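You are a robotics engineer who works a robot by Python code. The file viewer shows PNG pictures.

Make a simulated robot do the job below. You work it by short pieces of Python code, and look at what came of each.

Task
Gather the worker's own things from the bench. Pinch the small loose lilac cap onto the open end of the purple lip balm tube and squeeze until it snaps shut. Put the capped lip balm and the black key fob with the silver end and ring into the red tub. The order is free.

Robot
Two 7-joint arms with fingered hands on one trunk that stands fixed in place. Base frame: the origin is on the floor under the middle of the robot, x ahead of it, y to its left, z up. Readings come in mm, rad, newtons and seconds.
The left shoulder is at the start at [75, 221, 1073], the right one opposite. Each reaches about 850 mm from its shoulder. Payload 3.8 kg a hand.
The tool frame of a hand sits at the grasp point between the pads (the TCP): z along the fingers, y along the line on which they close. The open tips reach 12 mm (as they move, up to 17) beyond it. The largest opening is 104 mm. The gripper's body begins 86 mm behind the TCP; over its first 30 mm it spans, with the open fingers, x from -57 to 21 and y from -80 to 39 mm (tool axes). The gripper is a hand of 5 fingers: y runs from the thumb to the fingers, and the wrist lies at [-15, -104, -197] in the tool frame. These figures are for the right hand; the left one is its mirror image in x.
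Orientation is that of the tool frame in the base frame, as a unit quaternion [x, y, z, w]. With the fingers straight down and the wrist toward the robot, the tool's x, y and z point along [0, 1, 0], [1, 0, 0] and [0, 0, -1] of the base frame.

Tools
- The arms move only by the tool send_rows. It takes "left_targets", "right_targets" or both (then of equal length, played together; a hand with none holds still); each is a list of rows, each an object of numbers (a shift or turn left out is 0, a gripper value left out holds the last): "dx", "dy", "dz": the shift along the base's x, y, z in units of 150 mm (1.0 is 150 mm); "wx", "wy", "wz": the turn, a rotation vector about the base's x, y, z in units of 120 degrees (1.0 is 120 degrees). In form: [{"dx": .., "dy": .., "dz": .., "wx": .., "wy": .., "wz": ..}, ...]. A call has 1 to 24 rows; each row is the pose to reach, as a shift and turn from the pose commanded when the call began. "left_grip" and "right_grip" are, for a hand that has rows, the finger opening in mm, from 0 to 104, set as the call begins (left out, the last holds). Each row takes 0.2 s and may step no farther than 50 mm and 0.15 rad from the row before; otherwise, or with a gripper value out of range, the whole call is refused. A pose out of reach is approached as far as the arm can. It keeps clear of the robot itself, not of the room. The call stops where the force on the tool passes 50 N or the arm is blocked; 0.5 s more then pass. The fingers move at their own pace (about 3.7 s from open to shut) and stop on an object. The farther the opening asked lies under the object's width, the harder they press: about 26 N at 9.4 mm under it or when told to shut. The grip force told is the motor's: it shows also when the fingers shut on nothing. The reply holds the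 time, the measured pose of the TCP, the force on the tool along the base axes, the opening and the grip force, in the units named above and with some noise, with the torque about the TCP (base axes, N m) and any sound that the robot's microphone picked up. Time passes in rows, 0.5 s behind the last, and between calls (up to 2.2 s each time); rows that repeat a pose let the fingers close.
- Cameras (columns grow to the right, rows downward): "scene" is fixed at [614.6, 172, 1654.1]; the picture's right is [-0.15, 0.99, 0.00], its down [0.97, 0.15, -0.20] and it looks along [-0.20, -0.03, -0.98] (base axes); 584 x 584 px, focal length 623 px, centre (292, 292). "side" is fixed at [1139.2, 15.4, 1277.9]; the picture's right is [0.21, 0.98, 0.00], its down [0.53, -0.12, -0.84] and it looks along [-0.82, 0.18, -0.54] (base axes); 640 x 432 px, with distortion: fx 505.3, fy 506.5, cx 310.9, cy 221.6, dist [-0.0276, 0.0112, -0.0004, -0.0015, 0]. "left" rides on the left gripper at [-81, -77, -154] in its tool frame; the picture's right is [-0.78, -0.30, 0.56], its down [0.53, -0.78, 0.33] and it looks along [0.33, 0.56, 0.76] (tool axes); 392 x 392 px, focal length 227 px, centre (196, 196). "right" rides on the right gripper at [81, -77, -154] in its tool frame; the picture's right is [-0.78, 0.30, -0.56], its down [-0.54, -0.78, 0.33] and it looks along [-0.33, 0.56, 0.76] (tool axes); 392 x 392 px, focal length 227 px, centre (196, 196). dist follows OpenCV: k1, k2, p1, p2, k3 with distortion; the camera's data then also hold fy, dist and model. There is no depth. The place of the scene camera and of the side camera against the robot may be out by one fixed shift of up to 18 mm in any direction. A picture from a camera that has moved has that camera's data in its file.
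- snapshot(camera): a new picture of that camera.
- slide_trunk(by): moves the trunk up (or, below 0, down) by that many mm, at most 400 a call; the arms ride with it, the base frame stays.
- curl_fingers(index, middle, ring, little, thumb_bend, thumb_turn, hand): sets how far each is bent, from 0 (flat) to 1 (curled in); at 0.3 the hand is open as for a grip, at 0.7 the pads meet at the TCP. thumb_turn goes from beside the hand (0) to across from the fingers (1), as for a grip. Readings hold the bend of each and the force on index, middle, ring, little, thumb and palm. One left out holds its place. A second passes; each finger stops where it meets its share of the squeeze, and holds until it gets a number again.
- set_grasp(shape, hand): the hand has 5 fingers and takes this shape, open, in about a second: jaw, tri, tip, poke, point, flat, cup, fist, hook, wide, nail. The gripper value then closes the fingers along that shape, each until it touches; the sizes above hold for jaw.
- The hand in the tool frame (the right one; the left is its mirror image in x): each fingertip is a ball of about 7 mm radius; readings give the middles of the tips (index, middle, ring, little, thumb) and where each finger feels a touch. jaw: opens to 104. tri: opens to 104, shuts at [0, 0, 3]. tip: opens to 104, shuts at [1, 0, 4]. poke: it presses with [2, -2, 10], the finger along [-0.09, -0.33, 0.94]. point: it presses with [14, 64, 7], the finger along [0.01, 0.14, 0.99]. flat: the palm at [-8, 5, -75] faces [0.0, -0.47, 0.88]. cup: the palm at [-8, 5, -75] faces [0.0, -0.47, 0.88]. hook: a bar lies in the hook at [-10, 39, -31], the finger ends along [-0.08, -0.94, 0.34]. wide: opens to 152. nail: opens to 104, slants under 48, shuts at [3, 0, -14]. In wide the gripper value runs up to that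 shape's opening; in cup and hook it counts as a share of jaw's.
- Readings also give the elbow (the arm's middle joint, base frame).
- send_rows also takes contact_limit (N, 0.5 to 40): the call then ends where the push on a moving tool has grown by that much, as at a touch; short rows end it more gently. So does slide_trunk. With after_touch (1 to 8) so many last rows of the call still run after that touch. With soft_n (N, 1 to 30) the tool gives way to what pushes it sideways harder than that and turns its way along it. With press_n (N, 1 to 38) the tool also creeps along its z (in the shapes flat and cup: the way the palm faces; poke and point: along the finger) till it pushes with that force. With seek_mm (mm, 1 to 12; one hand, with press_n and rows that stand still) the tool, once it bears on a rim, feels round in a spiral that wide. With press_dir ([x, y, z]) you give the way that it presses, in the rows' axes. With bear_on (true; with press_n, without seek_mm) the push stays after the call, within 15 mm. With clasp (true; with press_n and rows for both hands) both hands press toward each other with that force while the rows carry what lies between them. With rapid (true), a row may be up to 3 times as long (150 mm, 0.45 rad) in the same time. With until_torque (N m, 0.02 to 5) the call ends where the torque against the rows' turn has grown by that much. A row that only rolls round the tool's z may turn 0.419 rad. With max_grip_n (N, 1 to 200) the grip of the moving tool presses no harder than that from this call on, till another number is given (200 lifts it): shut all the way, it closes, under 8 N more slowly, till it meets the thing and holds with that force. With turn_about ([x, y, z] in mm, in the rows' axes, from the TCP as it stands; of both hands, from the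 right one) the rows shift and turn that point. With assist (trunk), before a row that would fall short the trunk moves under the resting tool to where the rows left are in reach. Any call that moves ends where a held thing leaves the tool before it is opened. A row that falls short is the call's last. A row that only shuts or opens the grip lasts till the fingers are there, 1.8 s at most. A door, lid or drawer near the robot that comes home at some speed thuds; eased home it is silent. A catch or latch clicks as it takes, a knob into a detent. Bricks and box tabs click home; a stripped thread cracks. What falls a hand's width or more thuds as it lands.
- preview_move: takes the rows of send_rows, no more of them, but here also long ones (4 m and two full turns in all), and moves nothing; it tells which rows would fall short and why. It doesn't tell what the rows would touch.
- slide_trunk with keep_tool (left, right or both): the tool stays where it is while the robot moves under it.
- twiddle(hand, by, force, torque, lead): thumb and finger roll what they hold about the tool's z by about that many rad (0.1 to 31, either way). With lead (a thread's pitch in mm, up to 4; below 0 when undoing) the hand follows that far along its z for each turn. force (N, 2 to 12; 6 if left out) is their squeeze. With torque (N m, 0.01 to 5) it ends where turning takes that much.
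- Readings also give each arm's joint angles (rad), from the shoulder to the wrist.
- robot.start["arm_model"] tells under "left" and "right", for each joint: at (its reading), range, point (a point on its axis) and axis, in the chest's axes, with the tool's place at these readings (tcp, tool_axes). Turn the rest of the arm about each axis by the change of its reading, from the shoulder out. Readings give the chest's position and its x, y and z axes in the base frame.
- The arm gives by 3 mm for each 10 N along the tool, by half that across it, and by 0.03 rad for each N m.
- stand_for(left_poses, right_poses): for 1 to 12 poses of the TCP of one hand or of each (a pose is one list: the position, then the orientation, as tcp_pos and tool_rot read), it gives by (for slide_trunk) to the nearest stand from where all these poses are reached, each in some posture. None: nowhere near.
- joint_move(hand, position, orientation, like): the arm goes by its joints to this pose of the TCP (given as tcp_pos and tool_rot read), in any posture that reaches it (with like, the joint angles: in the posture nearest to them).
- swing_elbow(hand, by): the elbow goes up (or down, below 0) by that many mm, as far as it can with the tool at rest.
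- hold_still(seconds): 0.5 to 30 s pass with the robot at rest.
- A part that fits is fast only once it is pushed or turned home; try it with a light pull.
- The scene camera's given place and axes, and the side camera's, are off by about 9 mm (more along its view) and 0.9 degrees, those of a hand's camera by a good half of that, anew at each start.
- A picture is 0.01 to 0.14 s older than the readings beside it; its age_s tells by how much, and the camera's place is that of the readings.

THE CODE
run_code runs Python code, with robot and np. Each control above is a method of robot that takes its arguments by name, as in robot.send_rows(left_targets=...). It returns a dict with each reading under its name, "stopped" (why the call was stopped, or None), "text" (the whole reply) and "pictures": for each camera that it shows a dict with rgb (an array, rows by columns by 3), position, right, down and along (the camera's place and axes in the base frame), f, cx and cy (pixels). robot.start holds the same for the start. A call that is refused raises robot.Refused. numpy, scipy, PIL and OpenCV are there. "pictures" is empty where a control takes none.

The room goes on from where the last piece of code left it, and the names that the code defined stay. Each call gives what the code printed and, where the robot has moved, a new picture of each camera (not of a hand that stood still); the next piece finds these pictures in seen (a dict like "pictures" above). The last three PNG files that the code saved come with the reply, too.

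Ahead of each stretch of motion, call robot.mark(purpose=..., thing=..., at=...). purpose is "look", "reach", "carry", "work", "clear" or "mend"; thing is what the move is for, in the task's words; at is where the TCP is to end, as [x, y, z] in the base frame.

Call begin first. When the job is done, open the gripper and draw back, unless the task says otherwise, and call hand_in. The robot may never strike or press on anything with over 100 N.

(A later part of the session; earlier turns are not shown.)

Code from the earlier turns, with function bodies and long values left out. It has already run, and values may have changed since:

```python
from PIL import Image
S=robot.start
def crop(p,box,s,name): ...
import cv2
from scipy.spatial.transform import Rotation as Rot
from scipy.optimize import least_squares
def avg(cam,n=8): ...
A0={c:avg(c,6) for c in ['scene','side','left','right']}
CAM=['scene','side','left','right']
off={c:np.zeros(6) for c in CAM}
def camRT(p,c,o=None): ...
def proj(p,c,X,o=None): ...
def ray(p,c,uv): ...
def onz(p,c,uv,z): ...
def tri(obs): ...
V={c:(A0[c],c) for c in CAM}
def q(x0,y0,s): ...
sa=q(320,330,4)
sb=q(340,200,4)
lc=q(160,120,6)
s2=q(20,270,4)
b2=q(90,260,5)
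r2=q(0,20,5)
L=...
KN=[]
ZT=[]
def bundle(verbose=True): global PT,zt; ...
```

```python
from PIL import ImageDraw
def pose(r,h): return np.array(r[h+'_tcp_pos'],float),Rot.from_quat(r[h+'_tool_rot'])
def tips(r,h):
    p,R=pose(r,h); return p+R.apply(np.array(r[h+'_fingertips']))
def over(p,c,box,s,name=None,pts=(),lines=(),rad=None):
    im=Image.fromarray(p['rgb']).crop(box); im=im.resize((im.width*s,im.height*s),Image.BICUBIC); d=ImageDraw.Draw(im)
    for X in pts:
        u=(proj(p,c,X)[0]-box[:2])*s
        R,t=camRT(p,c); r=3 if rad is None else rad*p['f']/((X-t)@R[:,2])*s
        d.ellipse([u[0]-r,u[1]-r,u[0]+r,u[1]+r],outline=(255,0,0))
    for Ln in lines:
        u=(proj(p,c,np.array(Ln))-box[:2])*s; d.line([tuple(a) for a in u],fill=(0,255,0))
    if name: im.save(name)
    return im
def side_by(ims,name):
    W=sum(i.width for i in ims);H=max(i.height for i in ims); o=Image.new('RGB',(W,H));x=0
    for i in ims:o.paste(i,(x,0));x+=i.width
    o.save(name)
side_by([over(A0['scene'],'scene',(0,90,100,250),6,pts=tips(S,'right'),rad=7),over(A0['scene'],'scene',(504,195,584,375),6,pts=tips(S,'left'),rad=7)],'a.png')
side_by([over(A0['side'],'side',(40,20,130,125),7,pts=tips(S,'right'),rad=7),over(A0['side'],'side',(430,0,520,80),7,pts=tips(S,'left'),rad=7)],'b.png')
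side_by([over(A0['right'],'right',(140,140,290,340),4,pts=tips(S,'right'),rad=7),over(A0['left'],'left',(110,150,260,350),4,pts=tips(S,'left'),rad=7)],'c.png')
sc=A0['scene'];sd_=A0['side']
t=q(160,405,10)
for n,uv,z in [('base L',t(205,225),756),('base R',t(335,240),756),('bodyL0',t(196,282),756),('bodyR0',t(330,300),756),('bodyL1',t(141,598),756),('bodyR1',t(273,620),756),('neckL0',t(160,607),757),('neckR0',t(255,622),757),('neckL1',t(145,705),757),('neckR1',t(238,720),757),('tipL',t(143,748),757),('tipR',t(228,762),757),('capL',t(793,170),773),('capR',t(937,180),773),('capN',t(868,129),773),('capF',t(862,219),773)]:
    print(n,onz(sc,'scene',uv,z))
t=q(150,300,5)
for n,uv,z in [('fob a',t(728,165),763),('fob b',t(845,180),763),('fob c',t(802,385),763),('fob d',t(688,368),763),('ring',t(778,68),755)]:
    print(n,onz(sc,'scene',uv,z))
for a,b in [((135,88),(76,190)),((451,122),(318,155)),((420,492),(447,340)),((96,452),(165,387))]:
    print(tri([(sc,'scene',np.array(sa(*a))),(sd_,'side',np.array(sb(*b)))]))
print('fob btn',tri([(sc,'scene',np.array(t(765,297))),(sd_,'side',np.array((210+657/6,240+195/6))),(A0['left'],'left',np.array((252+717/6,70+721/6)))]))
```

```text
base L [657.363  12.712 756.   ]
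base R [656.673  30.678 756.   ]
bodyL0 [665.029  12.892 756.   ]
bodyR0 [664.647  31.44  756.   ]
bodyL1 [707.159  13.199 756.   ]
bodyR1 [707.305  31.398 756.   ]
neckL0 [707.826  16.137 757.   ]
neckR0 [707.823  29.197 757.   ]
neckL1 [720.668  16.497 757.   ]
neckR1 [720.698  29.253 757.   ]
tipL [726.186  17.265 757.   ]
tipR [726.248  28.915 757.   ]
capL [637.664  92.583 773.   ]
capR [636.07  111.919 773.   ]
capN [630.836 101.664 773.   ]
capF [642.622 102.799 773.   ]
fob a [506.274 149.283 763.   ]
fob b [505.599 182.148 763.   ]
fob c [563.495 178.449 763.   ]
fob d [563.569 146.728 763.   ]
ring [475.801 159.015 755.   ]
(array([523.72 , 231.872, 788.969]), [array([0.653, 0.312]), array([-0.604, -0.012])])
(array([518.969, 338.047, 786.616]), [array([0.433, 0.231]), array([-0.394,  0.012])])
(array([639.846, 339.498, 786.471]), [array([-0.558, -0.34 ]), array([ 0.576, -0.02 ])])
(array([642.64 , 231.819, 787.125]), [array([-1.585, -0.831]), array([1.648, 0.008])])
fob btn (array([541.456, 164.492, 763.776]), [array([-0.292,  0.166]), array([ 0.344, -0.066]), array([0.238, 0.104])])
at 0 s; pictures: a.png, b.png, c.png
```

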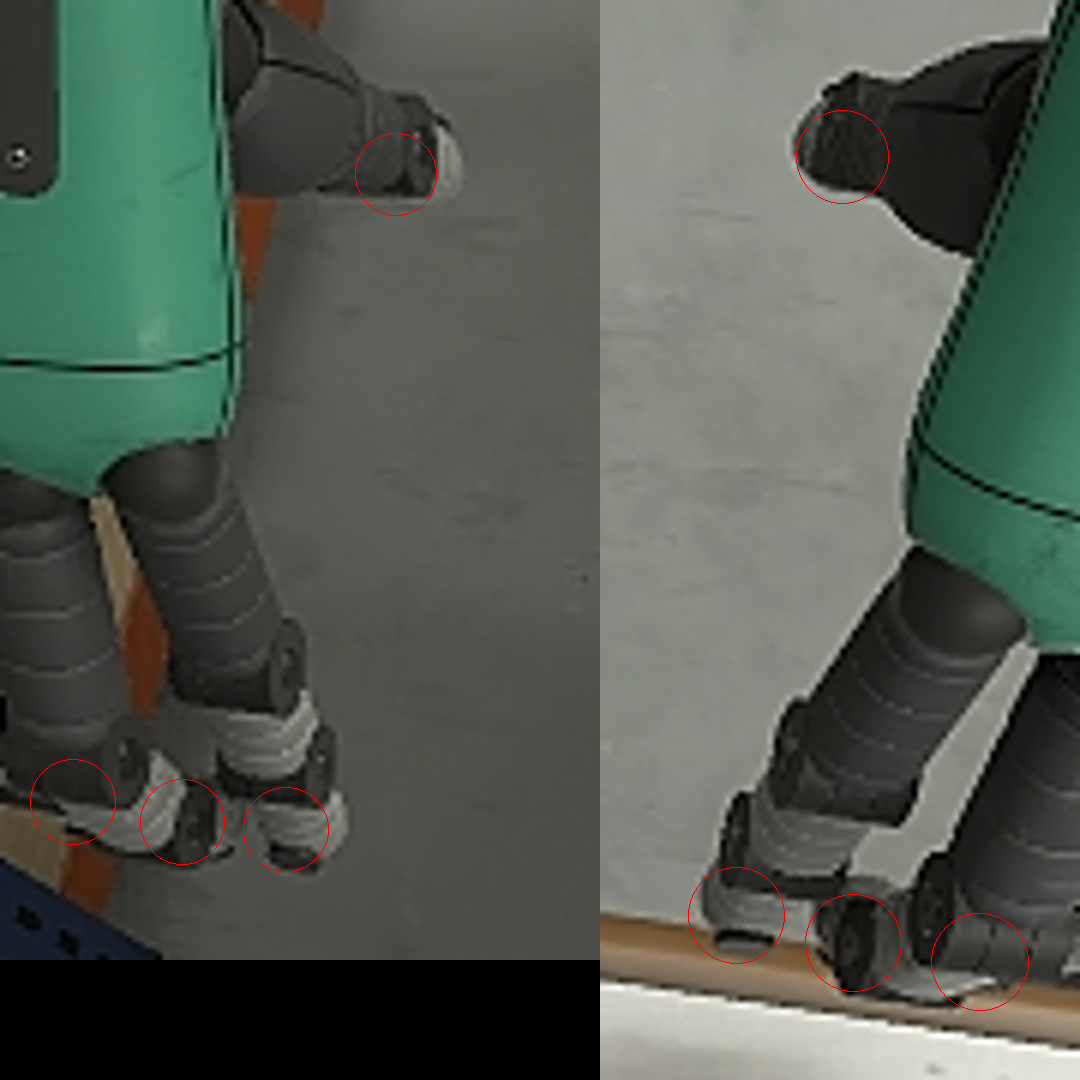

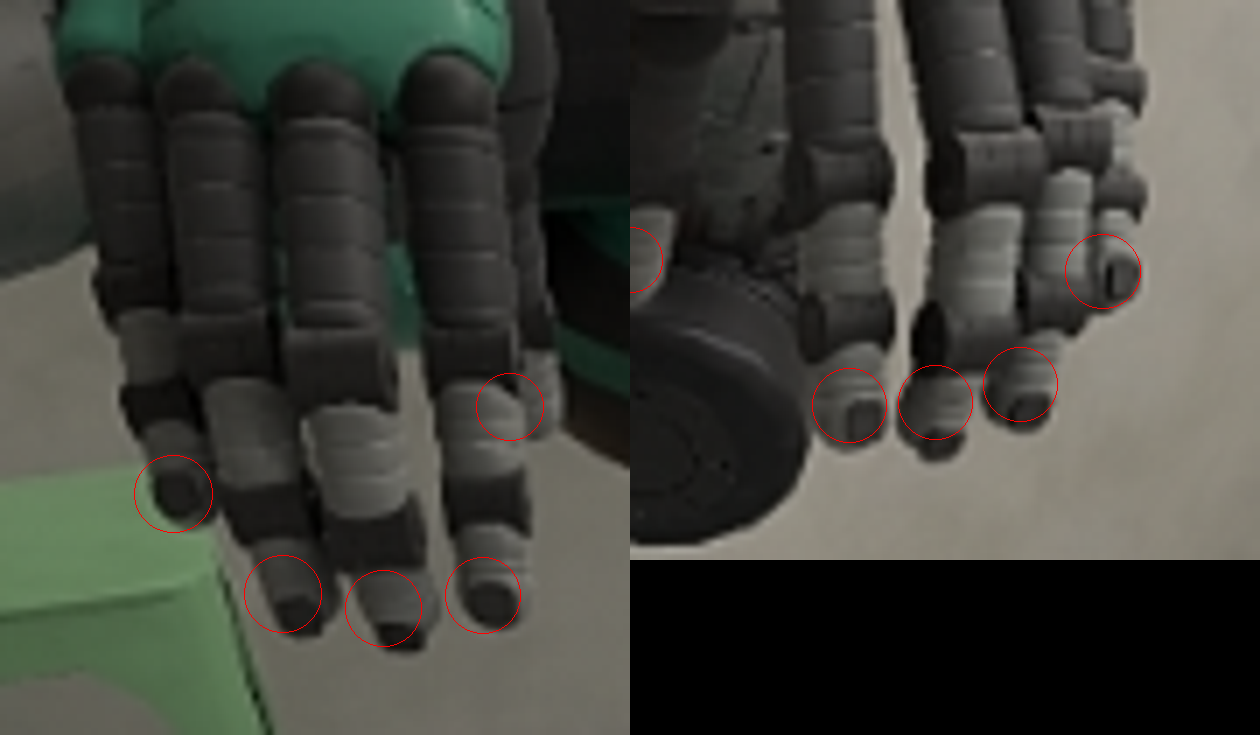

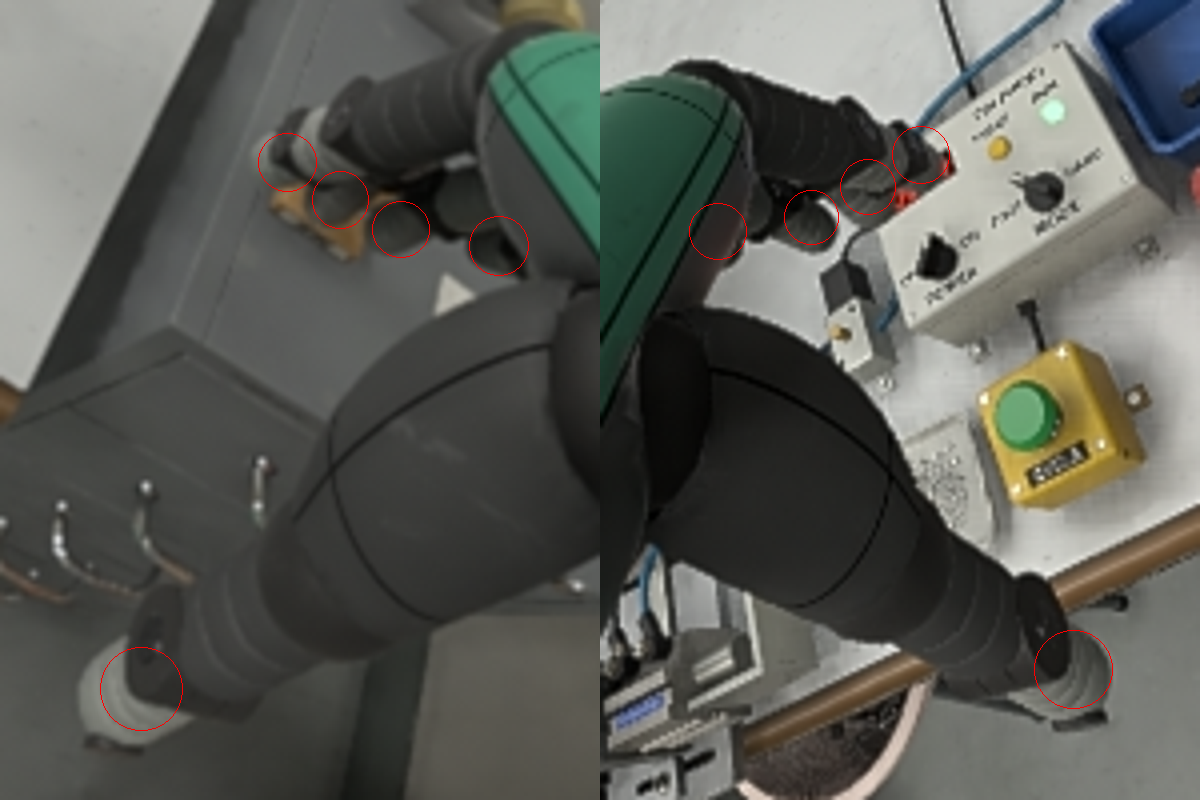

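```python
AM=S['arm_model']
def RM(y,z):
    y=np.array(y,float);z=np.array(z,float);z/=np.linalg.norm(z);y=y-z*(y@z);y/=np.linalg.norm(y)
    return Rot.from_matrix(np.array([np.cross(y,z),y,z]).T)
def Rz(d): return Rot.from_euler('z',d,degrees=True)
def Ry(d): return Rot.from_euler('y',d,degrees=True)
def Rx(d): return Rot.from_euler('x',d,degrees=True)
R0=RM([1,0,0],[0,0,-1])
def fk(h,qq,st):
    m=AM[h]; R=np.eye(3); t=np.zeros(3); pts=[]
    for i in range(7):
        a=np.array(m['axis'][i]);a=a/np.linalg.norm(a); p=np.array(m['point'][i]); pts.append(R@p+t)
        Ri=Rot.from_rotvec(a*(qq[i]-m['at'][i])).as_matrix()
        t=t+R@(p-Ri@p); R=R@Ri
    C=np.array(st['chest axes']).T; c=np.array(st['chest position'])
    return C@(R@np.array(m['tcp'])+t)+c, Rot.from_matrix(C@R@np.array(m['tool_axes']).T), np.array(pts)@C.T+c
def ik(h,p,R,st,q0=None,w=0.3):
    m=AM[h]; rg=np.array(m['range']); q0=np.array(st[h+'_joint angles'] if q0 is None else q0); q0=np.clip(q0,rg[:,0]+1e-3,rg[:,1]-1e-3)
    mid=rg.mean(1); hw=(rg[:,1]-rg[:,0])/2
    def f(x):
        a,b,_=fk(h,x,st); return np.concatenate([a-p,300*(b*R.inv()).as_rotvec(),w*(x-q0),1.0*((x-mid)/hw)**3])
    s=least_squares(f,q0,bounds=(rg[:,0],rg[:,1]),max_nfev=60); return s.x,np.linalg.norm(s.fun[:6]),fk(h,s.x,st)[2]
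def PL(p,R): return [float(x) for x in p]+[float(x) for x in R.as_quat()]
for h in ['right','left']:
  for yaw in [90,-90]:
    for a in [0,15,35]:
        R=Ry(-a)*Rz(yaw)*R0; p=np.array([675,22,761.])
        r=robot.stand_for(**{h+'_poses':[PL(p,R)]})
        qq,e,pts=ik(h,p,R,S)
        print(h,yaw,a,r['text'],qq.round(2),round(e,1))
```

```text
right 90 0 by: -100.0 [ 1.58 -0.12 -1.27  0.19  1.85 -1.24 -1.42] 13.4
right 90 15 by: -100.0 [ 1.37  0.15 -1.05  0.84  1.43 -1.07 -1.21] 0.0
right 90 35 by: -100.0 [ 1.27  0.36 -1.18  1.26  1.19 -0.74 -1.04] 0.0
right -90 0 by: None [ 1.61 -0.4  -1.57  0.24  0.93 -1.7   2.21] 53.3
right -90 15 by: None [ 1.57 -0.4  -1.57  0.31  0.78 -1.63  2.41] 21.8
right -90 35 by: -100.0 [ 1.37 -0.3  -1.3   0.62  0.18 -1.67  2.68] 0.0
left 90 0 by: None [ 1.54 -0.39 -0.98  0.19  0.3  -1.72  2.09] 35.7
left 90 15 by: -100.0 [ 1.54 -0.4  -1.33  0.2   0.52 -1.61  2.31] 2.3
left 90 35 by: -100.0 [ 1.1  -0.21 -0.83  0.9  -0.37 -1.73  2.44] 0.0
left -90 0 by: -100.0 [ 1.57 -0.06 -1.13  0.19  1.73 -1.3  -1.47] 6.7
left -90 15 by: -100.0 [ 1.3   0.23 -0.91  0.92  1.36 -1.15 -1.25] 0.0
left -90 35 by: -100.0 [ 1.14  0.42 -0.97  1.32  1.16 -0.84 -1.18] 0.0
at 0 s; pictures: scene, side
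```

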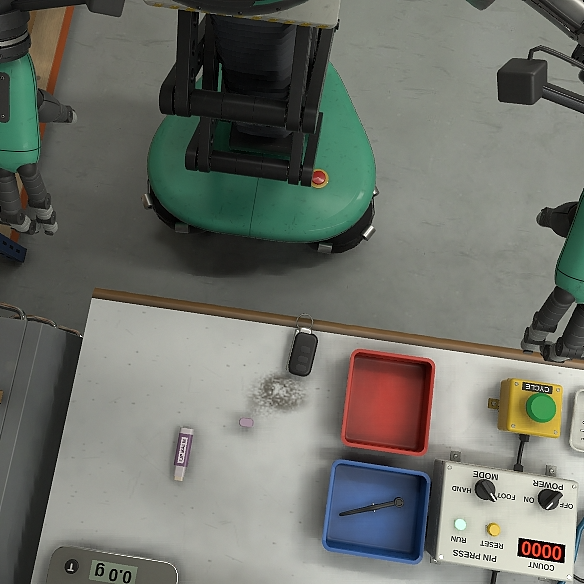

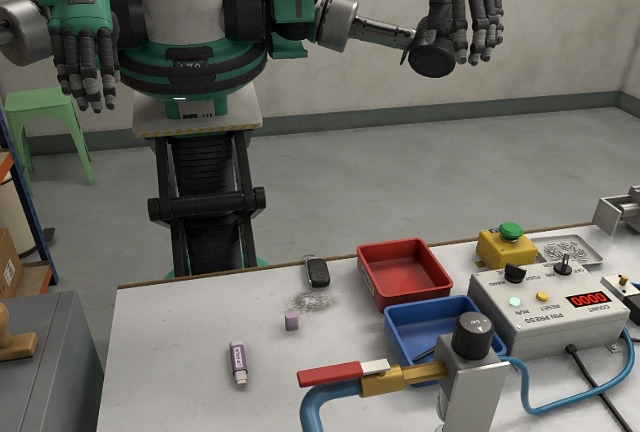

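```python
st=S
CMD={h:pose(S,h) for h in('left','right')}
CMD={h:(CMD[h][0],R0) for h in CMD}
def torow(h,p,R,base=None):
    p0,Rr=CMD[h] if base is None else base
    d=(np.array(p)-p0)/150; w=(R*Rr.inv()).as_rotvec()/np.radians(120)
    return dict(dx=float(d[0]),dy=float(d[1]),dz=float(d[2]),wx=float(w[0]),wy=float(w[1]),wz=float(w[2]))
def prev(**kw):
    r=robot.preview_move(**{h+'_targets':[torow(h,p,R) for p,R in v] for h,v in kw.items()}); print(r['text']); return r
for a in [0,15,35]:
    R=Ry(-a)*Rz(90)*R0
    r=prev(right=[([660,22,860],R),([675,22,761],R)])
print(r.keys())
R=Rz(-90)*R0
prev(left=[([535,164,850],R),([535,164,762],R),([535,164,830],R),([580,285,830],R),([580,285,765],R),([580,285,840],R),([636,102,840],R0),([636,102,770],R0)])
print(robot.stand_for(left_poses=[PL([636,102,770],R0)])['text'])
```

```text
right hand would fall short: row 2 (row 2: the arm is stretched; short by 53.0 mm and 0.0 rad; the last pose is in reach with the trunk moved by -150.0 mm; with assist the robot looks for a place from which the rows are in reach)
right fingertips at the last pose, as now bent (base frame): [[669.0, 80.0, 758.0], [686.0, 81.0, 757.0], [703.0, 81.0, 761.0], [718.0, 79.0, 780.0], [675.0, -37.0, 759.0]]
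every row is in reach
right fingertips at the last pose, as now bent (base frame): [[670.0, 80.0, 757.0], [686.0, 81.0, 760.0], [702.0, 81.0, 768.0], [711.0, 79.0, 791.0], [675.0, -37.0, 759.0]]
every row is in reach
right fingertips at the last pose, as now bent (base frame): [[671.0, 80.0, 755.0], [686.0, 81.0, 764.0], [697.0, 81.0, 777.0], [699.0, 79.0, 801.0], [676.0, -37.0, 759.0]]
dict_keys(['stopped', 'text', 'every row is in reach', 'right fingertips at the last pose, as now bent (base frame)', 'pictures'])
every row is in reach
left fingertips at the last pose, as now bent (base frame): [[694.0, 96.0, 767.0], [695.0, 113.0, 766.0], [696.0, 130.0, 770.0], [693.0, 145.0, 789.0], [577.0, 102.0, 768.0]]
by: 0.0
at 0 s; pictures: scene, side
```

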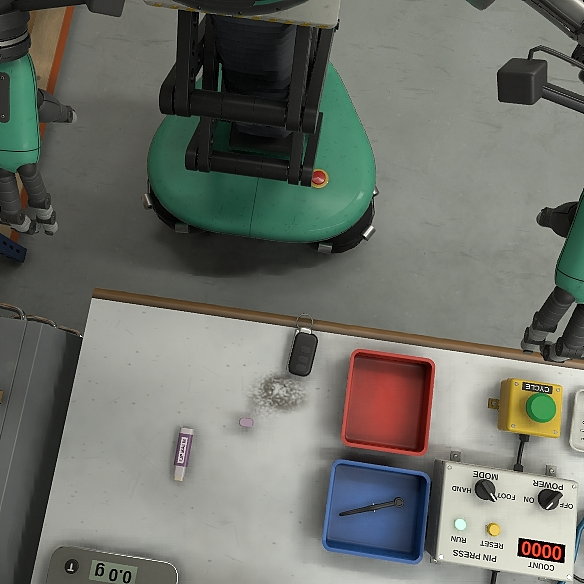

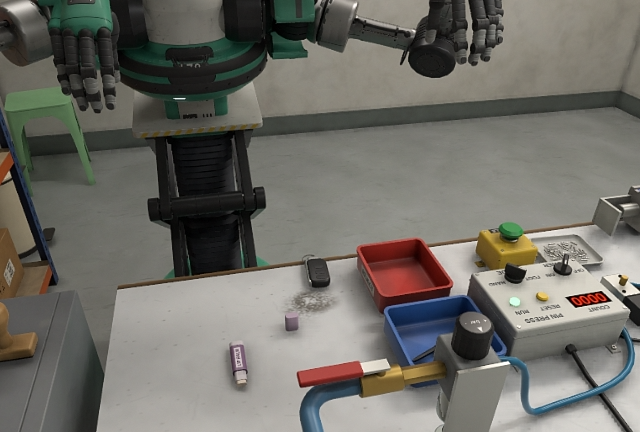

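```python
import time
stl=dict(S); stl['chest position']=np.array(S['chest position'])+[0,0,-140]
Rr0=Ry(-3)*Rz(90)*R0
qr0,e,_=ik('right',np.array([675,22,761.]),Rr0,stl); print(qr0,e)
ql0,e,_=ik('left',np.array([636,102,770.]),R0,stl); print(ql0,e)
def margin(h,qq):
    rg=np.array(AM[h]['range']); return np.minimum(qq-rg[:,0],rg[:,1]-qq).min()
t0=time.time()
for P_ in [(560,40,880),(480,40,850)]:
 for yaw in [0,30,55]:
  for psi in [0,30,55]:
    for phi in [90,115]:
        Q=Rx(-psi)*Rz(yaw)*Ry(-phi); ev=Q.apply([1,0,0]); pr=np.array(P_,float)
        qr,e1,p1=ik('right',pr,Q*Rr0,stl,qr0); ql,e2,p2=ik('left',pr+70*ev,Q*Ry(90)*R0,stl,ql0)
        print(P_,yaw,psi,phi,ev.round(2),'R',qr.round(1),round(margin('right',qr),2),round(e1),p1[3].round(),'L',ql.round(1),round(margin('left',ql),2),round(e2),'camz',round((pr+(Q*Rr0).apply([81,-77,-154]))[2]))
print(time.time()-t0)
```

```text
[ 1.727 -0.051 -0.994  0.399  1.582 -1.423 -1.204] 0.03868348755168477
[ 1.539  0.59  -1.136  1.635  0.842 -1.475  0.913] 0.0014884335049737774
(560, 40, 880) 0 0 90 [0. 0. 1.] R [ 0.8  0.4 -0.8  2.2 -0.  -0.8 -0.9] 0.29 0 [ 241. -315.  709.] L [ 2.1  0.5 -1.3  1.6  1.3 -1.7  1.1] 0.33 0 camz 791
(560, 40, 880) 0 0 115 [-0.42  0.    0.91] R [ 0.4  0.2 -0.6  2.1  0.  -0.2 -1.6] 0.43 0 [ 158. -260.  654.] L [ 2.   0.6 -1.3  2.1  0.8 -1.7  1.3] 0.31 0 camz 736
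(560, 40, 880) 0 30 90 [0.   0.5  0.87] R [ 1.3  0.6 -1.1  2.2  0.3 -1.1 -1. ] 0.31 0 [ 316. -356.  830.] L [ 1.8  0.8 -1.1  1.9  1.4 -1.3  1.2] 0.65 0 camz 841
(560, 40, 880) 0 30 115 [-0.42  0.45  0.78] R [ 0.9  0.6 -0.9  2.2  0.1 -0.6 -1.5] 0.32 0 [ 251. -372.  751.] L [ 1.7  1.  -1.   2.3  0.8 -1.3  1.6] 0.2 0 camz 794
(560, 40, 880) 0 55 90 [0.   0.82 0.57] R [ 1.7  0.5 -1.4  2.1  0.6 -1.3 -1.2] 0.38 0 [ 344. -341.  914.] L [ 1.2  1.  -0.6  2.   1.5 -1.   1.2] 0.54 0 camz 892
(560, 40, 880) 0 55 115 [-0.42  0.74  0.52] R [ 1.4  0.7 -1.2  2.2  0.4 -0.8 -1.6] 0.3 0 [ 298. -398.  856.] L [ 0.9  0.9 -0.4  2.4  0.7 -1.1  1.7] 0.11 0 camz 861
(560, 40, 880) 30 0 90 [0. 0. 1.] R [ 0.8  0.5 -0.5  2.   1.4 -0.7 -2.1] 0.47 0 [ 233. -340.  714.] L [ 2.4  0.3 -1.7  1.5  1.5 -1.8  1.6] 0.24 0 camz 791
(560, 40, 880) 30 0 115 [-0.37 -0.21  0.91] R [ 0.4 -0.1 -0.2  1.9  1.6 -1.  -3. ] 0.0 5 [ 163. -182.  655.] L [ 2.5  0.3 -1.8  1.8  1.2 -1.8  1.9] 0.17 0 camz 736
(560, 40, 880) 30 30 90 [0.   0.5  0.87] R [ 1.1  0.5 -0.7  2.   1.2 -1.1 -1.8] 0.49 0 [ 297. -344.  783.] L [ 1.9  0.7 -1.1  1.8  1.4 -1.6  1.7] 0.36 0 camz 874
(560, 40, 880) 30 30 115 [-0.37  0.27  0.89] R [ 0.9  0.6 -0.6  2.   1.5 -0.7 -2.5] 0.48 0 [ 253. -365.  747.] L [ 2.2  0.7 -1.4  2.   1.1 -1.7  2.1] 0.26 0 camz 813
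(560, 40, 880) 30 55 90 [0.   0.82 0.57] R [ 1.7  0.5 -1.1  1.9  1.3 -1.3 -1.7] 0.62 0 [ 339. -350.  908.] L [ 1.5  0.9 -0.9  1.9  1.5 -1.3  1.7] 0.61 0 camz 945
(560, 40, 880) 30 55 115 [-0.37  0.62  0.69] R [ 1.2  0.6 -0.8  2.   1.4 -1.1 -2.3] 0.54 0 [ 302. -365.  812.] L [ 1.6  0.9 -0.9  2.2  1.  -1.6  2.1] 0.3 0 camz 892
(560, 40, 880) 55 0 90 [-0.  0.  1.] R [ 0.9  0.2 -0.3  1.7  1.8 -1.2 -2.5] 0.47 0 [ 266. -281.  717.] L [ 2.5  0.2 -1.8  1.3  1.6 -1.9  1.9] 0.11 0 camz 791
(560, 40, 880) 55 0 115 [-0.24 -0.35  0.91] R [ 0.7 -0.2  0.1  1.5  1.7 -1.5 -3. ] 0.0 0 [ 231. -157.  692.] L [ 2.6 -0.1 -2.   1.4  1.5 -2.   2.1] 0.03 0 camz 736
(560, 40, 880) 55 30 90 [0.   0.5  0.87] R [ 1.3  0.4 -0.7  1.6  1.8 -1.3 -2.2] 0.67 0 [ 323. -331.  816.] L [ 2.3  0.6 -1.5  1.6  1.6 -1.7  2. ] 0.31 0 camz 886
(560, 40, 880) 55 30 115 [-0.24  0.15  0.96] R [ 1.   0.3 -0.4  1.6  1.8 -1.3 -2.7] 0.3 0 [ 287. -297.  743.] L [ 2.5  0.4 -1.7  1.7  1.5 -1.8  2.3] 0.19 0 camz 818
(560, 40, 880) 55 55 90 [0.   0.82 0.57] R [ 1.7  0.4 -1.1  1.5  1.8 -1.5 -2.1] 0.52 0 [ 353. -319.  920.] L [ 1.6  0.8 -0.8  1.8  1.5 -1.6  2. ] 0.36 0 camz 966
(560, 40, 880) 55 55 115 [-0.24  0.54  0.8 ] R [ 1.4  0.5 -0.8  1.6  1.8 -1.4 -2.5] 0.52 0 [ 330. -335.  838.] L [ 2.1  0.7 -1.3  1.9  1.4 -1.7  2.4] 0.27 0 camz 899
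(480, 40, 850) 0 0 90 [0. 0. 1.] R [ 0.6  0.4 -0.9  2.4 -0.3 -0.8 -0.9] 0.07 0 [ 186. -328.  682.] L [ 2.2  0.6 -1.5  2.   1.4 -1.6  1.3] 0.38 0 camz 761
(480, 40, 850) 0 0 115 [-0.42  0.    0.91] R [ 0.1  0.2 -0.7  2.3 -0.3 -0.1 -1.5] 0.24 0 [  75. -270.  643.] L [ 2.2  0.7 -1.4  2.4  1.  -1.7  1.6] 0.11 0 camz 706
(480, 40, 850) 0 30 90 [0.   0.5  0.87] R [ 1.2  0.6 -1.2  2.4  0.1 -1.3 -1. ] 0.07 0 [ 297. -358.  796.] L [ 1.7  1.  -1.   2.2  1.4 -1.3  1.4] 0.3 0 camz 811
(480, 40, 850) 0 30 115 [-0.42  0.45  0.78] R [ 0.7  0.7 -1.   2.4 -0.2 -0.6 -1.4] 0.1 0 [ 203. -386.  726.] L [ 1.8  1.1 -1.2  2.5  0.9 -1.4  1.8] 0.0 24 camz 764
(480, 40, 850) 0 55 90 [0.   0.82 0.57] R [ 1.5  0.5 -1.3  2.4  0.4 -1.5 -1.2] 0.15 0 [ 339. -331.  862.] L [ 0.9  1.2 -0.4  2.3  1.4 -0.9  1.3] 0.21 0 camz 862
(480, 40, 850) 0 55 115 [-0.42  0.74  0.52] R [ 1.2  0.8 -1.2  2.5  0.2 -1.  -1.6] 0.05 0 [ 272. -404.  811.] L [ 1.9  1.4 -1.6  2.5  0.7 -0.7  2.1] 0.0 48 camz 831
(480, 40, 850) 30 0 90 [0. 0. 1.] R [ 0.7  0.8 -0.7  2.3  1.2 -0.4 -1.8] 0.19 0 [ 193. -408.  738.] L [ 2.4  0.4 -1.7  1.9  1.6 -1.8  1.8] 0.22 0 camz 761
(480, 40, 850) 30 0 115 [-0.37 -0.21  0.91] R [ 0.2 -0.  -0.2  2.2  1.6 -0.9 -3. ] 0.0 13 [  84. -208.  640.] L [ 2.6  0.3 -1.8  2.1  1.4 -1.9  2.2] 0.13 0 camz 706
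(480, 40, 850) 30 30 90 [0.   0.5  0.87] R [ 1.   0.6 -0.7  2.3  1.1 -1.1 -1.6] 0.19 0 [ 262. -380.  770.] L [ 1.8  0.8 -1.1  2.1  1.4 -1.7  1.9] 0.3 0 camz 844
(480, 40, 850) 30 30 115 [-0.37  0.27  0.89] R [ 0.8  0.8 -0.7  2.3  1.4 -0.5 -2.4] 0.22 0 [ 209. -417.  759.] L [ 2.3  0.7 -1.5  2.3  1.2 -1.8  2.3] 0.18 0 camz 783
(480, 40, 850) 30 55 90 [0.   0.82 0.57] R [ 1.6  0.6 -1.1  2.2  1.2 -1.3 -1.5] 0.31 0 [ 326. -369.  887.] L [ 1.2  1.1 -0.6  2.2  1.4 -1.3  1.8] 0.26 0 camz 915
(480, 40, 850) 30 55 115 [-0.37  0.62  0.69] R [ 1.2  0.8 -0.8  2.3  1.3 -1.  -2.1] 0.23 0 [ 269. -407.  811.] L [ 1.6  1.  -0.9  2.5  1.  -1.6  2.3] 0.0 0 camz 862
(480, 40, 850) 55 0 90 [-0.  0.  1.] R [ 0.6  0.3 -0.3  2.   1.8 -1.2 -2.5] 0.51 0 [ 200. -299.  678.] L [ 2.6  0.3 -1.8  1.7  1.8 -1.9  2.2] 0.12 0 camz 761
(480, 40, 850) 55 0 115 [-0.24 -0.35  0.91] R [ 0.4 -0.1 -0.1  1.9  1.8 -1.5 -3. ] 0.0 0 [ 154. -178.  653.] L [ 2.7 -0.  -2.   1.7  1.7 -2.   2.3] 0.03 0 camz 706
(480, 40, 850) 55 30 90 [0.   0.5  0.87] R [ 1.1  0.6 -0.6  2.   1.7 -1.3 -2.1] 0.5 0 [ 283. -360.  777.] L [ 2.3  0.8 -1.5  2.   1.7 -1.7  2.3] 0.32 0 camz 856
(480, 40, 850) 55 30 115 [-0.24  0.15  0.96] R [ 0.7  0.4 -0.4  2.   1.8 -1.3 -2.6] 0.37 0 [ 227. -321.  701.] L [ 2.5  0.5 -1.7  2.   1.6 -1.8  2.5] 0.18 0 camz 788
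(480, 40, 850) 55 55 90 [0.   0.82 0.57] R [ 1.6  0.6 -1.1  1.9  1.8 -1.4 -1.9] 0.63 0 [ 333. -362.  906.] L [ 1.5  1.  -0.8  2.1  1.5 -1.6  2.2] 0.4 0 camz 936
(480, 40, 850) 55 55 115 [-0.24  0.54  0.8 ] R [ 1.2  0.6 -0.7  2.   1.7 -1.3 -2.3] 0.55 0 [ 294. -365.  797.] L [ 2.2  0.9 -1.4  2.2  1.5 -1.7  2.6] 0.31 0 camz 869
4.938962936401367
at 0 s; pictures: none, as the robot has not moved
```

```python
from scipy.interpolate import CubicSpline, PchipInterpolator
from scipy.spatial.transform import Slerp
def show(r,hs=('left','right')):
    print('t',r.get('t'),'stopped:',r['stopped'])
    for k,v in r.items():
        if k in('text','pictures','stopped','t','chest axes','trunk travel left (down, up)'): continue
        if (k.startswith('left') and 'left' not in hs) or (k.startswith('right') and 'right' not in hs): continue
        print(' ',k,v)
def sync(h,r=None):
    CMD[h]=pose(st if r is None else r,h)
def curve(h,wps,rad=35):
    # polyline with rounded corners; returns dense poses and a cost length in rows
    W=[CMD[h]]+[(np.array(p,float),R) for p,R in wps]
    seg=[max(np.linalg.norm(W[i+1][0]-W[i][0]),300*(W[i+1][1]*W[i][1].inv()).magnitude(),1e-3) for i in range(len(W)-1)]
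    s=np.concatenate([[0],np.cumsum(seg)]); ss=np.linspace(0,s[-1],400)
    Pw=np.array([w[0] for w in W]); sl=Slerp(s,Rot.concatenate([w[1] for w in W]))
    lin=lambda u:np.array([np.interp(u,s,Pw[:,k]) for k in range(3)]).T
    Pp=lin(ss)
    for i in range(1,len(W)-1):
        r_=min(rad,seg[i-1]*.5,seg[i]*.5); m=np.abs(ss-s[i])<r_; u=((ss[m]-s[i]+r_)/(2*r_))[:,None]
        Pp[m]=(1-u)**2*lin(s[i]-r_)+2*u*(1-u)*Pw[i]+u**2*lin(s[i]+r_)
    return ss,Pp,sl
def prof(n):
    u=np.arange(1,n+1)/n; a=0.2; v=1/(1-a)
    return np.where(u<a,v*u*u/(2*a),np.where(u>1-a,1-v*(1-u)**2/(2*a),v*(u-a/2)))
def plan(step=42,n=None,rad=35,**hw):
    cs={h:curve(h,w,rad) for h,w in hw.items()}
    if n is None: n=max(2,int(np.ceil(max(c[0][-1] for c in cs.values())*1.25/step)))
    out={}
    for h,(ss,Pp,sl) in cs.items():
        u=np.clip(prof(n)*ss[-1],0,ss[-1]); out[h]=[(np.array([np.interp(x,ss,Pp[:,k]) for k in range(3)]),sl(x)) for x in u]
    return out
def go(left=None,right=None,step=42,n=None,rad=35,hold=0,quiet=False,**kw):
    global st
    hw={h:w for h,w in(('left',left),('right',right)) if w is not None}
    pl=plan(step,n,rad,**hw)
    rows={h+'_targets':[torow(h,p,R) for p,R in v+[v[-1]]*hold] for h,v in pl.items()}
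    r=robot.send_rows(**rows,**kw); st=r
    for h in hw:
        if r['stopped'] or 'press_n' in kw or 'soft_n' in kw: sync(h)
        else:
            CMD[h]=pl[h][-1]; p,R=pose(r,h); print(h,'err',(p-CMD[h][0]).round(1),np.degrees((R*CMD[h][1].inv()).as_rotvec()).round(2))
    if not quiet: show(r,tuple(hw))
    return r
robot.mark(purpose='reach',thing='black key fob',at=[530,164,762])
st=robot.slide_trunk(by=-150); print(st['text'])
for h in CMD: sync(h)
Rf=Rz(-93)*R0
prev(left=[([530,164,830],Rf),([530,164,762],Rf),([530,164,820],Rf),([590,290,820],Rf),([590,290,765],Rf),([590,290,830],Rf),([636,102,830],R0),([636,102,770],R0)])
for a in[0,4]: prev(right=[([660,22,830],Ry(-a)*Rz(90)*R0),([675,22,760],Ry(-a)*Rz(90)*R0)])
```

```text
t: 2.4
left_tcp_pos: [470.2, 363.4, 936.6]
left_tool_rot: [0.707, 0.708, 0.003, 0.0]
left_contact_force: [0.1, 1.0, 0.4]
left_ft_torque: [0.0, -0.02, 0.01]
left_grip_width: 103.8
left_gripper_force: 0.1
left_shape: jaw
left_bend: [0.3, 0.3, 0.3, 0.3, 0.3, 0.97]
left_finger forces: [0.1, 0.0, 0.0, 0.0, 0.0, 0.0]
left_fingertips: [[-6.5, 58.0, 3.1], [10.6, 59.5, 3.1], [27.8, 60.0, 0.5], [42.4, 57.4, -19.2], [0.3, -59.2, 2.7]]
left_joint angles: [1.47, 1.307, 0.033, 2.072, 1.501, -1.993, 0.52]
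left_elbow: [225.7, 503.6, 863.0]
right_tcp_pos: [414.6, -110.4, 888.9]
right_tool_rot: [0.708, 0.706, 0.001, 0.001]
right_contact_force: [0.1, -0.4, 0.4]
right_ft_torque: [-0.03, 0.01, -0.02]
right_grip_width: 103.9
right_gripper_force: 0.0
right_shape: jaw
right_bend: [0.3, 0.3, 0.3, 0.3, 0.3, 0.97]
right_finger forces: [0.1, 0.0, 0.0, 0.0, 0.0, 0.1]
right_fingertips: [[6.3, 57.7, 3.7], [-11.3, 58.8, 4.3], [-28.0, 59.1, 0.0], [-42.8, 56.5, -19.0], [-0.7, -58.8, 2.5]]
right_joint angles: [2.286, 0.813, -0.897, 2.412, 1.611, -2.019, 1.504]
right_elbow: [354.3, -419.8, 944.1]
trunk travel left (down, up): [-9.0, 447.0]
chest position: [112.1, -0.6, 901.1]
chest axes: [[0.8696, 0.0, -0.4938], [0.0, 1.0, 0.0], [0.4938, 0.0001, 0.8696]]
every row is in reach
left fingertips at the last pose, as now bent (base frame): [[696.0, 97.0, 765.0], [697.0, 114.0, 764.0], [698.0, 131.0, 768.0], [695.0, 146.0, 787.0], [579.0, 103.0, 767.0]]
every row is in reach
right fingertips at the last pose, as now bent (base frame): [[670.0, 80.0, 756.0], [687.0, 81.0, 755.0], [704.0, 81.0, 759.0], [719.0, 79.0, 778.0], [677.0, -37.0, 757.0]]
every row is in reach
right fingertips at the last pose, as now bent (base frame): [[670.0, 80.0, 755.0], [687.0, 81.0, 756.0], [704.0, 81.0, 761.0], [718.0, 79.0, 781.0], [677.0, -37.0, 757.0]]
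at 2 s; pictures: scene, right, left, side
```

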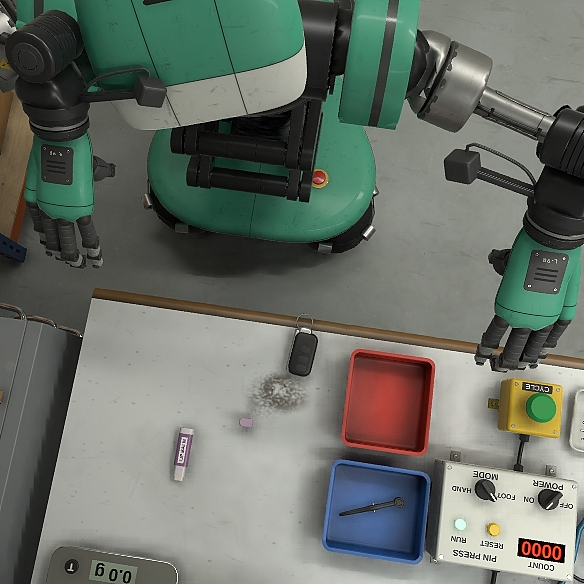

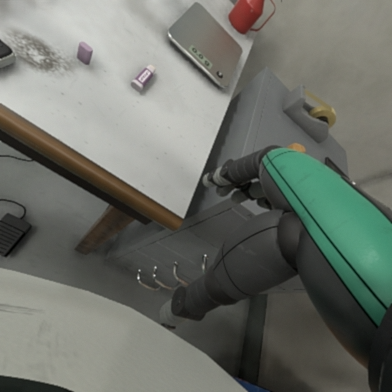

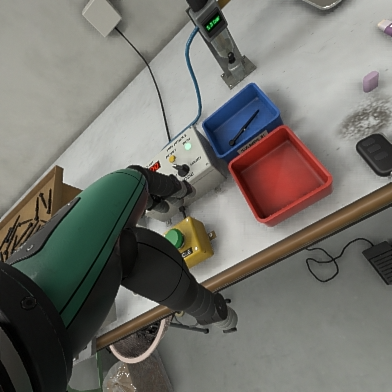

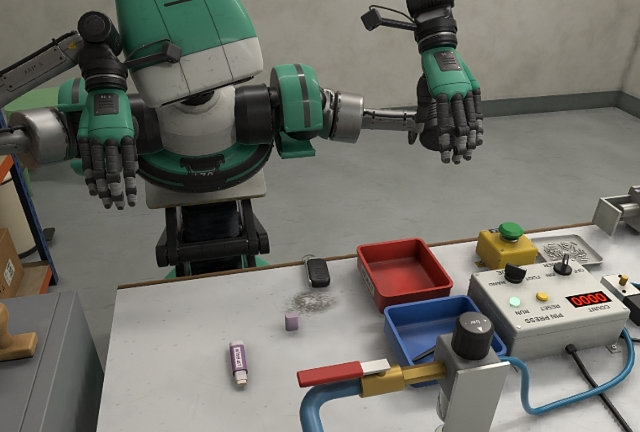

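```python
A1={c:avg(c,4) for c in CAM}; S1=st
robot.mark(purpose='reach',thing='black key fob',at=[530,164,762])
r=go(left=[([520,200,875],Rz(-75)*R0),([530,164,810],Rf)],left_grip=56,rad=60)
A2={c:avg(c,4) for c in CAM}; S2=st
```

```text
left err [ 2.  -0.3 -1.2] [0.35 0.11 0.02]
t 6.0 stopped: None
  left_tcp_pos [532.0, 163.7, 808.8]
  left_tool_rot [1.0, -0.026, -0.001, -0.003]
  left_contact_force [1.3, -0.7, -0.4]
  left_ft_torque [0.0, 0.03, 0.04]
  left_grip_width 55.9
  left_gripper_force 0.0
  left_shape jaw
  left_bend [0.48, 0.48, 0.49, 0.49, 0.49, 1.0]
  left_finger forces [0.0, 0.0, 0.0, 0.1, 0.0, 0.0]
  left_fingertips [[-6.4, 35.3, 4.0], [11.2, 35.1, 3.7], [26.8, 35.5, 0.4], [41.9, 37.3, -12.7], [-0.3, -35.5, 3.1]]
  left_joint angles [1.595, 0.824, -0.559, 1.831, 1.841, -1.773, -0.644]
  left_elbow [347.0, 427.0, 808.0]
  left joints allow a turn about the tool's z of [2.094, -3.84]
  chest position [114.2, 0.5, 901.2]
at 6 s; pictures: scene, left, side
```

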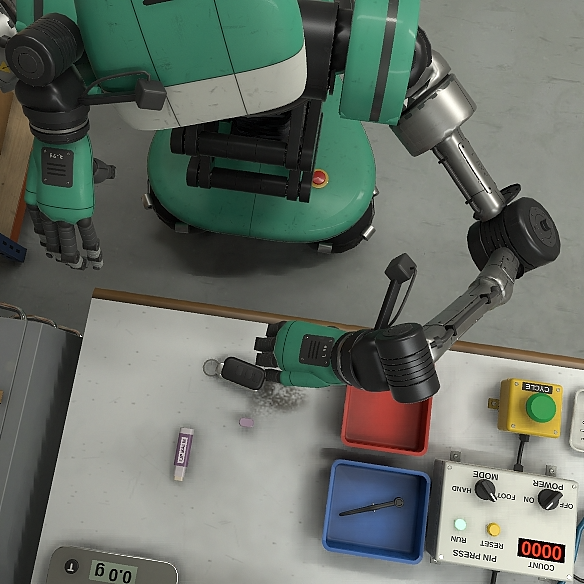

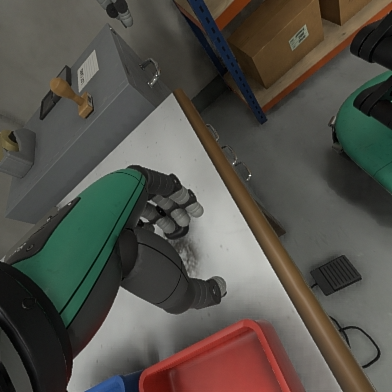

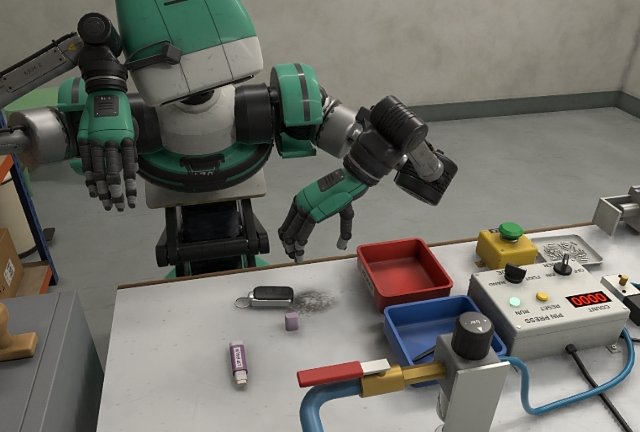

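```python
print(st['text'])
crop(A2['scene'],(160,310,330,490),6,'a.png')
crop(A2['side'],(215,190,385,395),5,'b.png')
A2b={c:avg(c,3) for c in ['scene','side']}
print(np.abs(A2b['scene']['rgb'].astype(int)-A2['scene']['rgb']).max())
d=np.abs(A2['scene']['rgb'].astype(int)-A0['scene']['rgb']).clip(0,85)*3
crop(d.astype(np.uint8),(0,280,584,584),2,'c.png')
```

```text
t: 6.0
left_tcp_pos: [532.0, 163.7, 808.8]
left_tool_rot: [1.0, -0.026, -0.001, -0.003]
left_contact_force: [1.3, -0.7, -0.4]
left_ft_torque: [0.0, 0.03, 0.04]
left_grip_width: 55.9
left_gripper_force: 0.0
left_shape: jaw
left_bend: [0.48, 0.48, 0.49, 0.49, 0.49, 1.0]
left_finger forces: [0.0, 0.0, 0.0, 0.1, 0.0, 0.0]
left_fingertips: [[-6.4, 35.3, 4.0], [11.2, 35.1, 3.7], [26.8, 35.5, 0.4], [41.9, 37.3, -12.7], [-0.3, -35.5, 3.1]]
left_joint angles: [1.595, 0.824, -0.559, 1.831, 1.841, -1.773, -0.644]
left_elbow: [347.0, 427.0, 808.0]
right_tcp_pos: [415.5, -110.4, 888.0]
right_tool_rot: [0.708, 0.706, -0.001, -0.001]
right_contact_force: [0.1, 0.0, -0.1]
right_ft_torque: [0.0, 0.01, 0.04]
right_grip_width: 103.9
right_gripper_force: 0.1
right_shape: jaw
right_bend: [0.3, 0.3, 0.3, 0.3, 0.3, 0.97]
right_finger forces: [0.0, 0.0, 0.0, 0.1, 0.1, 0.0]
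right_fingertips: [[6.3, 57.7, 3.7], [-11.3, 58.8, 4.3], [-28.0, 59.1, 0.0], [-42.8, 56.5, -19.0], [-0.7, -58.8, 2.5]]
right_joint angles: [2.279, 0.817, -0.899, 2.414, 1.607, -2.016, 1.503]
right_elbow: [358.0, -416.4, 940.5]
left joints allow a turn about the tool's z of: [2.094, -3.84]
trunk travel left (down, up): [-9.0, 447.0]
chest position: [114.2, 0.5, 901.2]
chest axes: [[0.8694, 0.0, -0.4942], [0.0, 1.0, -0.0001], [0.4942, 0.0001, 0.8694]]
3
at 6 s; pictures: a.png, b.png, c.png
```

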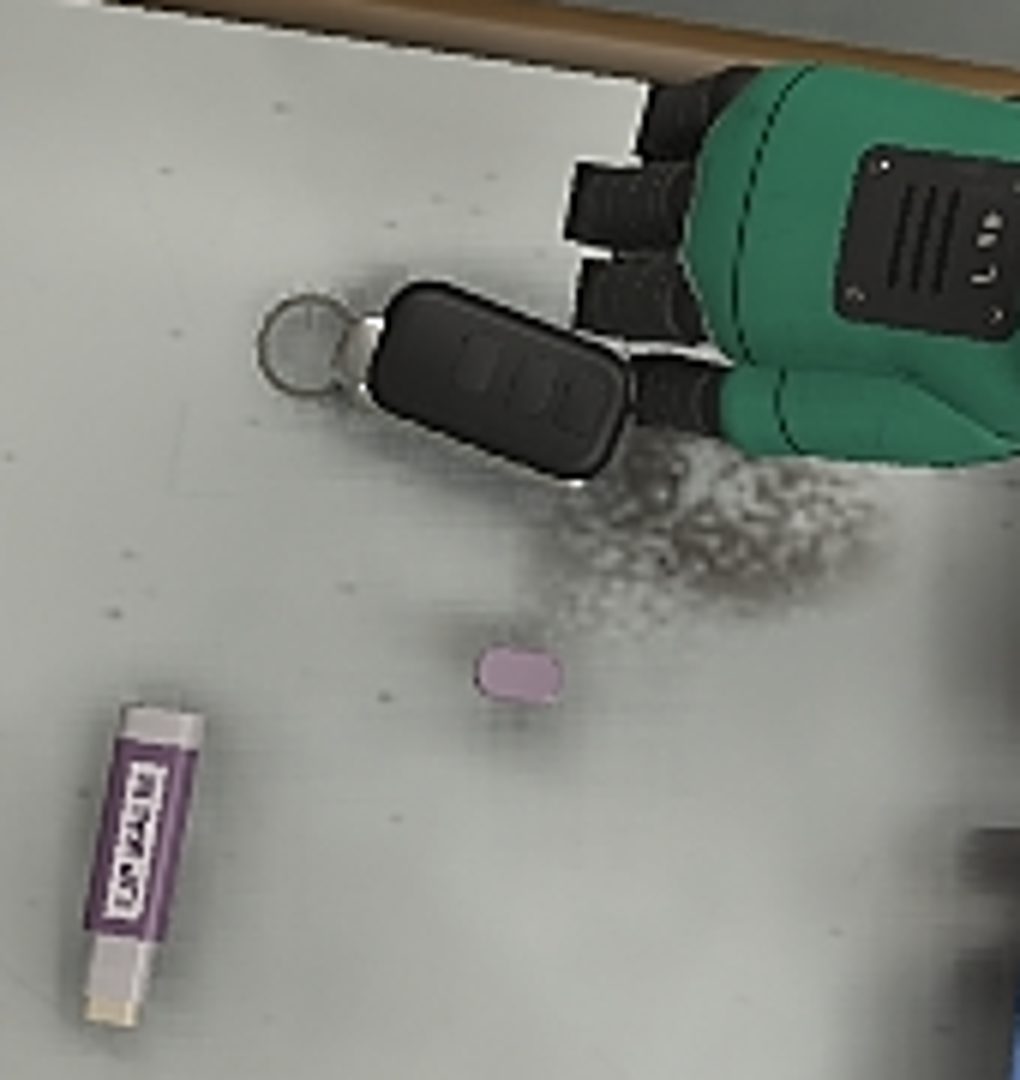

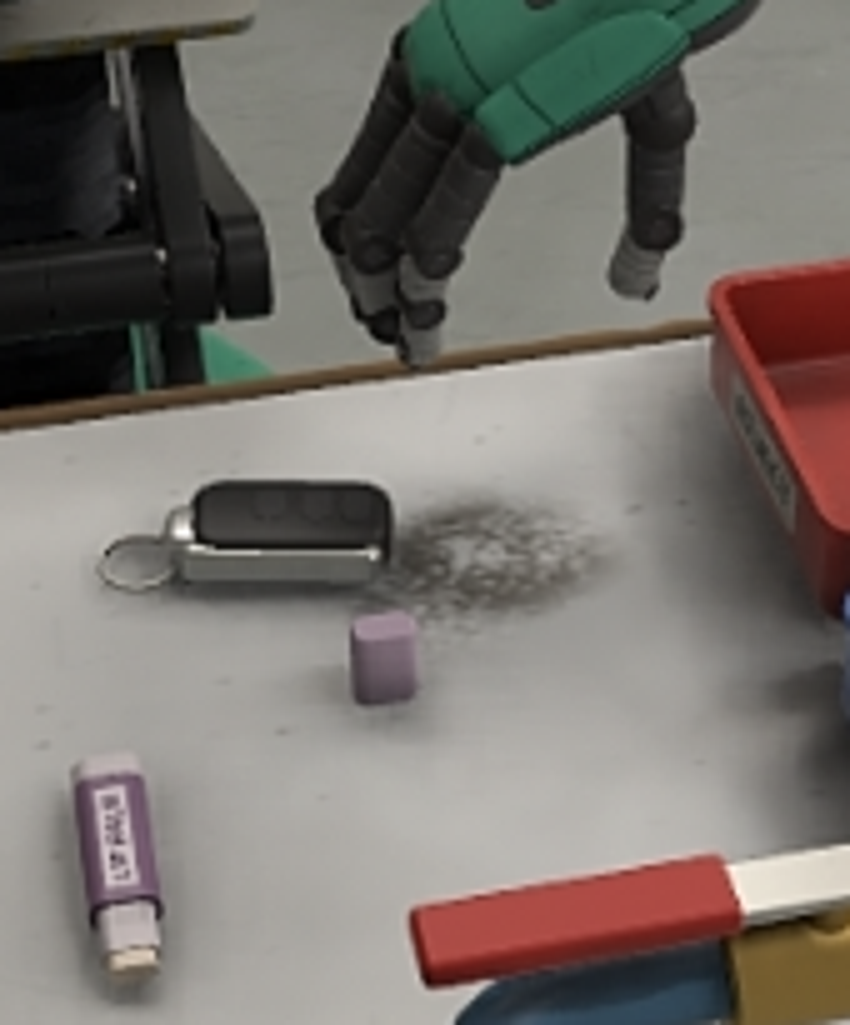

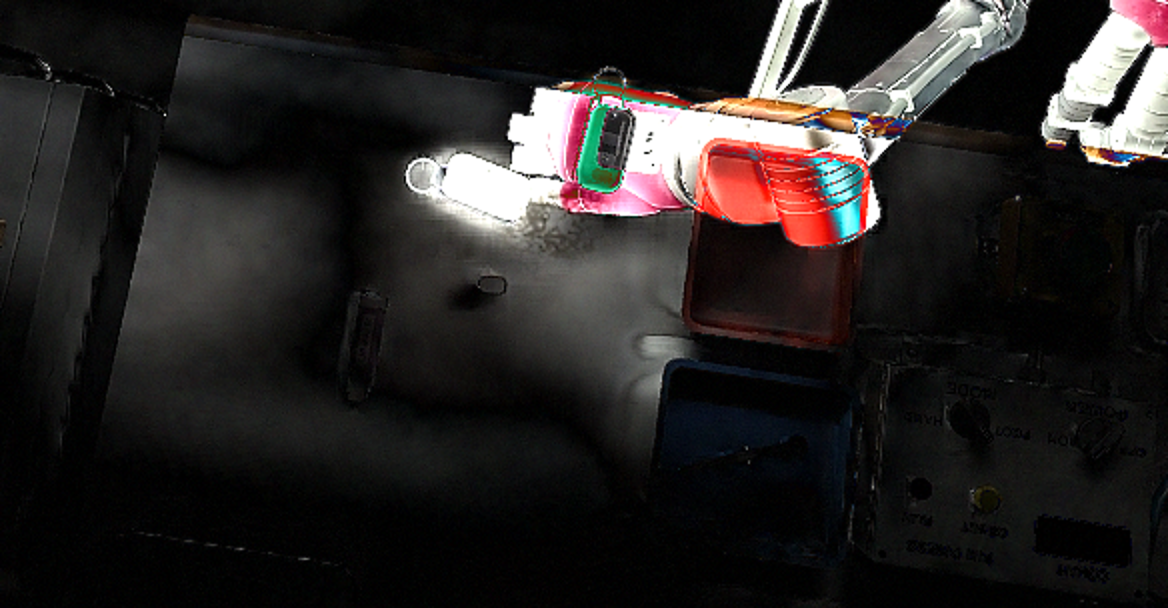

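```python
V['r1']=(A1['right'],'right'); V['l1']=(A1['left'],'left'); V['l2']=(A2['left'],'left')
pts=[PT[n] for n in PT]
over(*V['r1'],(0,0,250,240),5,'a.png',pts=pts,rad=6)
over(*V['l1'],(150,50,392,270),5,'b.png',pts=pts,rad=6)
over(*V['l2'],(100,70,300,392),4,'c.png',pts=pts,rad=6)
t=q(160,310,6)
F=[onz(A2['scene'],'scene',t(*uv),760) for uv in [(458,288),(600,345),(548,472),(395,412),(376,345),(622,430),(310,343)]]
print(np.array(F))
```

```text
[[552.688  72.93  760.   ]
 [560.772 107.569 760.   ]
 [591.187 100.385 760.   ]
 [582.956  63.322 760.   ]
 [568.473  56.37  760.   ]
 [579.226 115.671 760.   ]
 [570.29   41.195 760.   ]]
at 6 s; pictures: a.png, b.png, c.png
```

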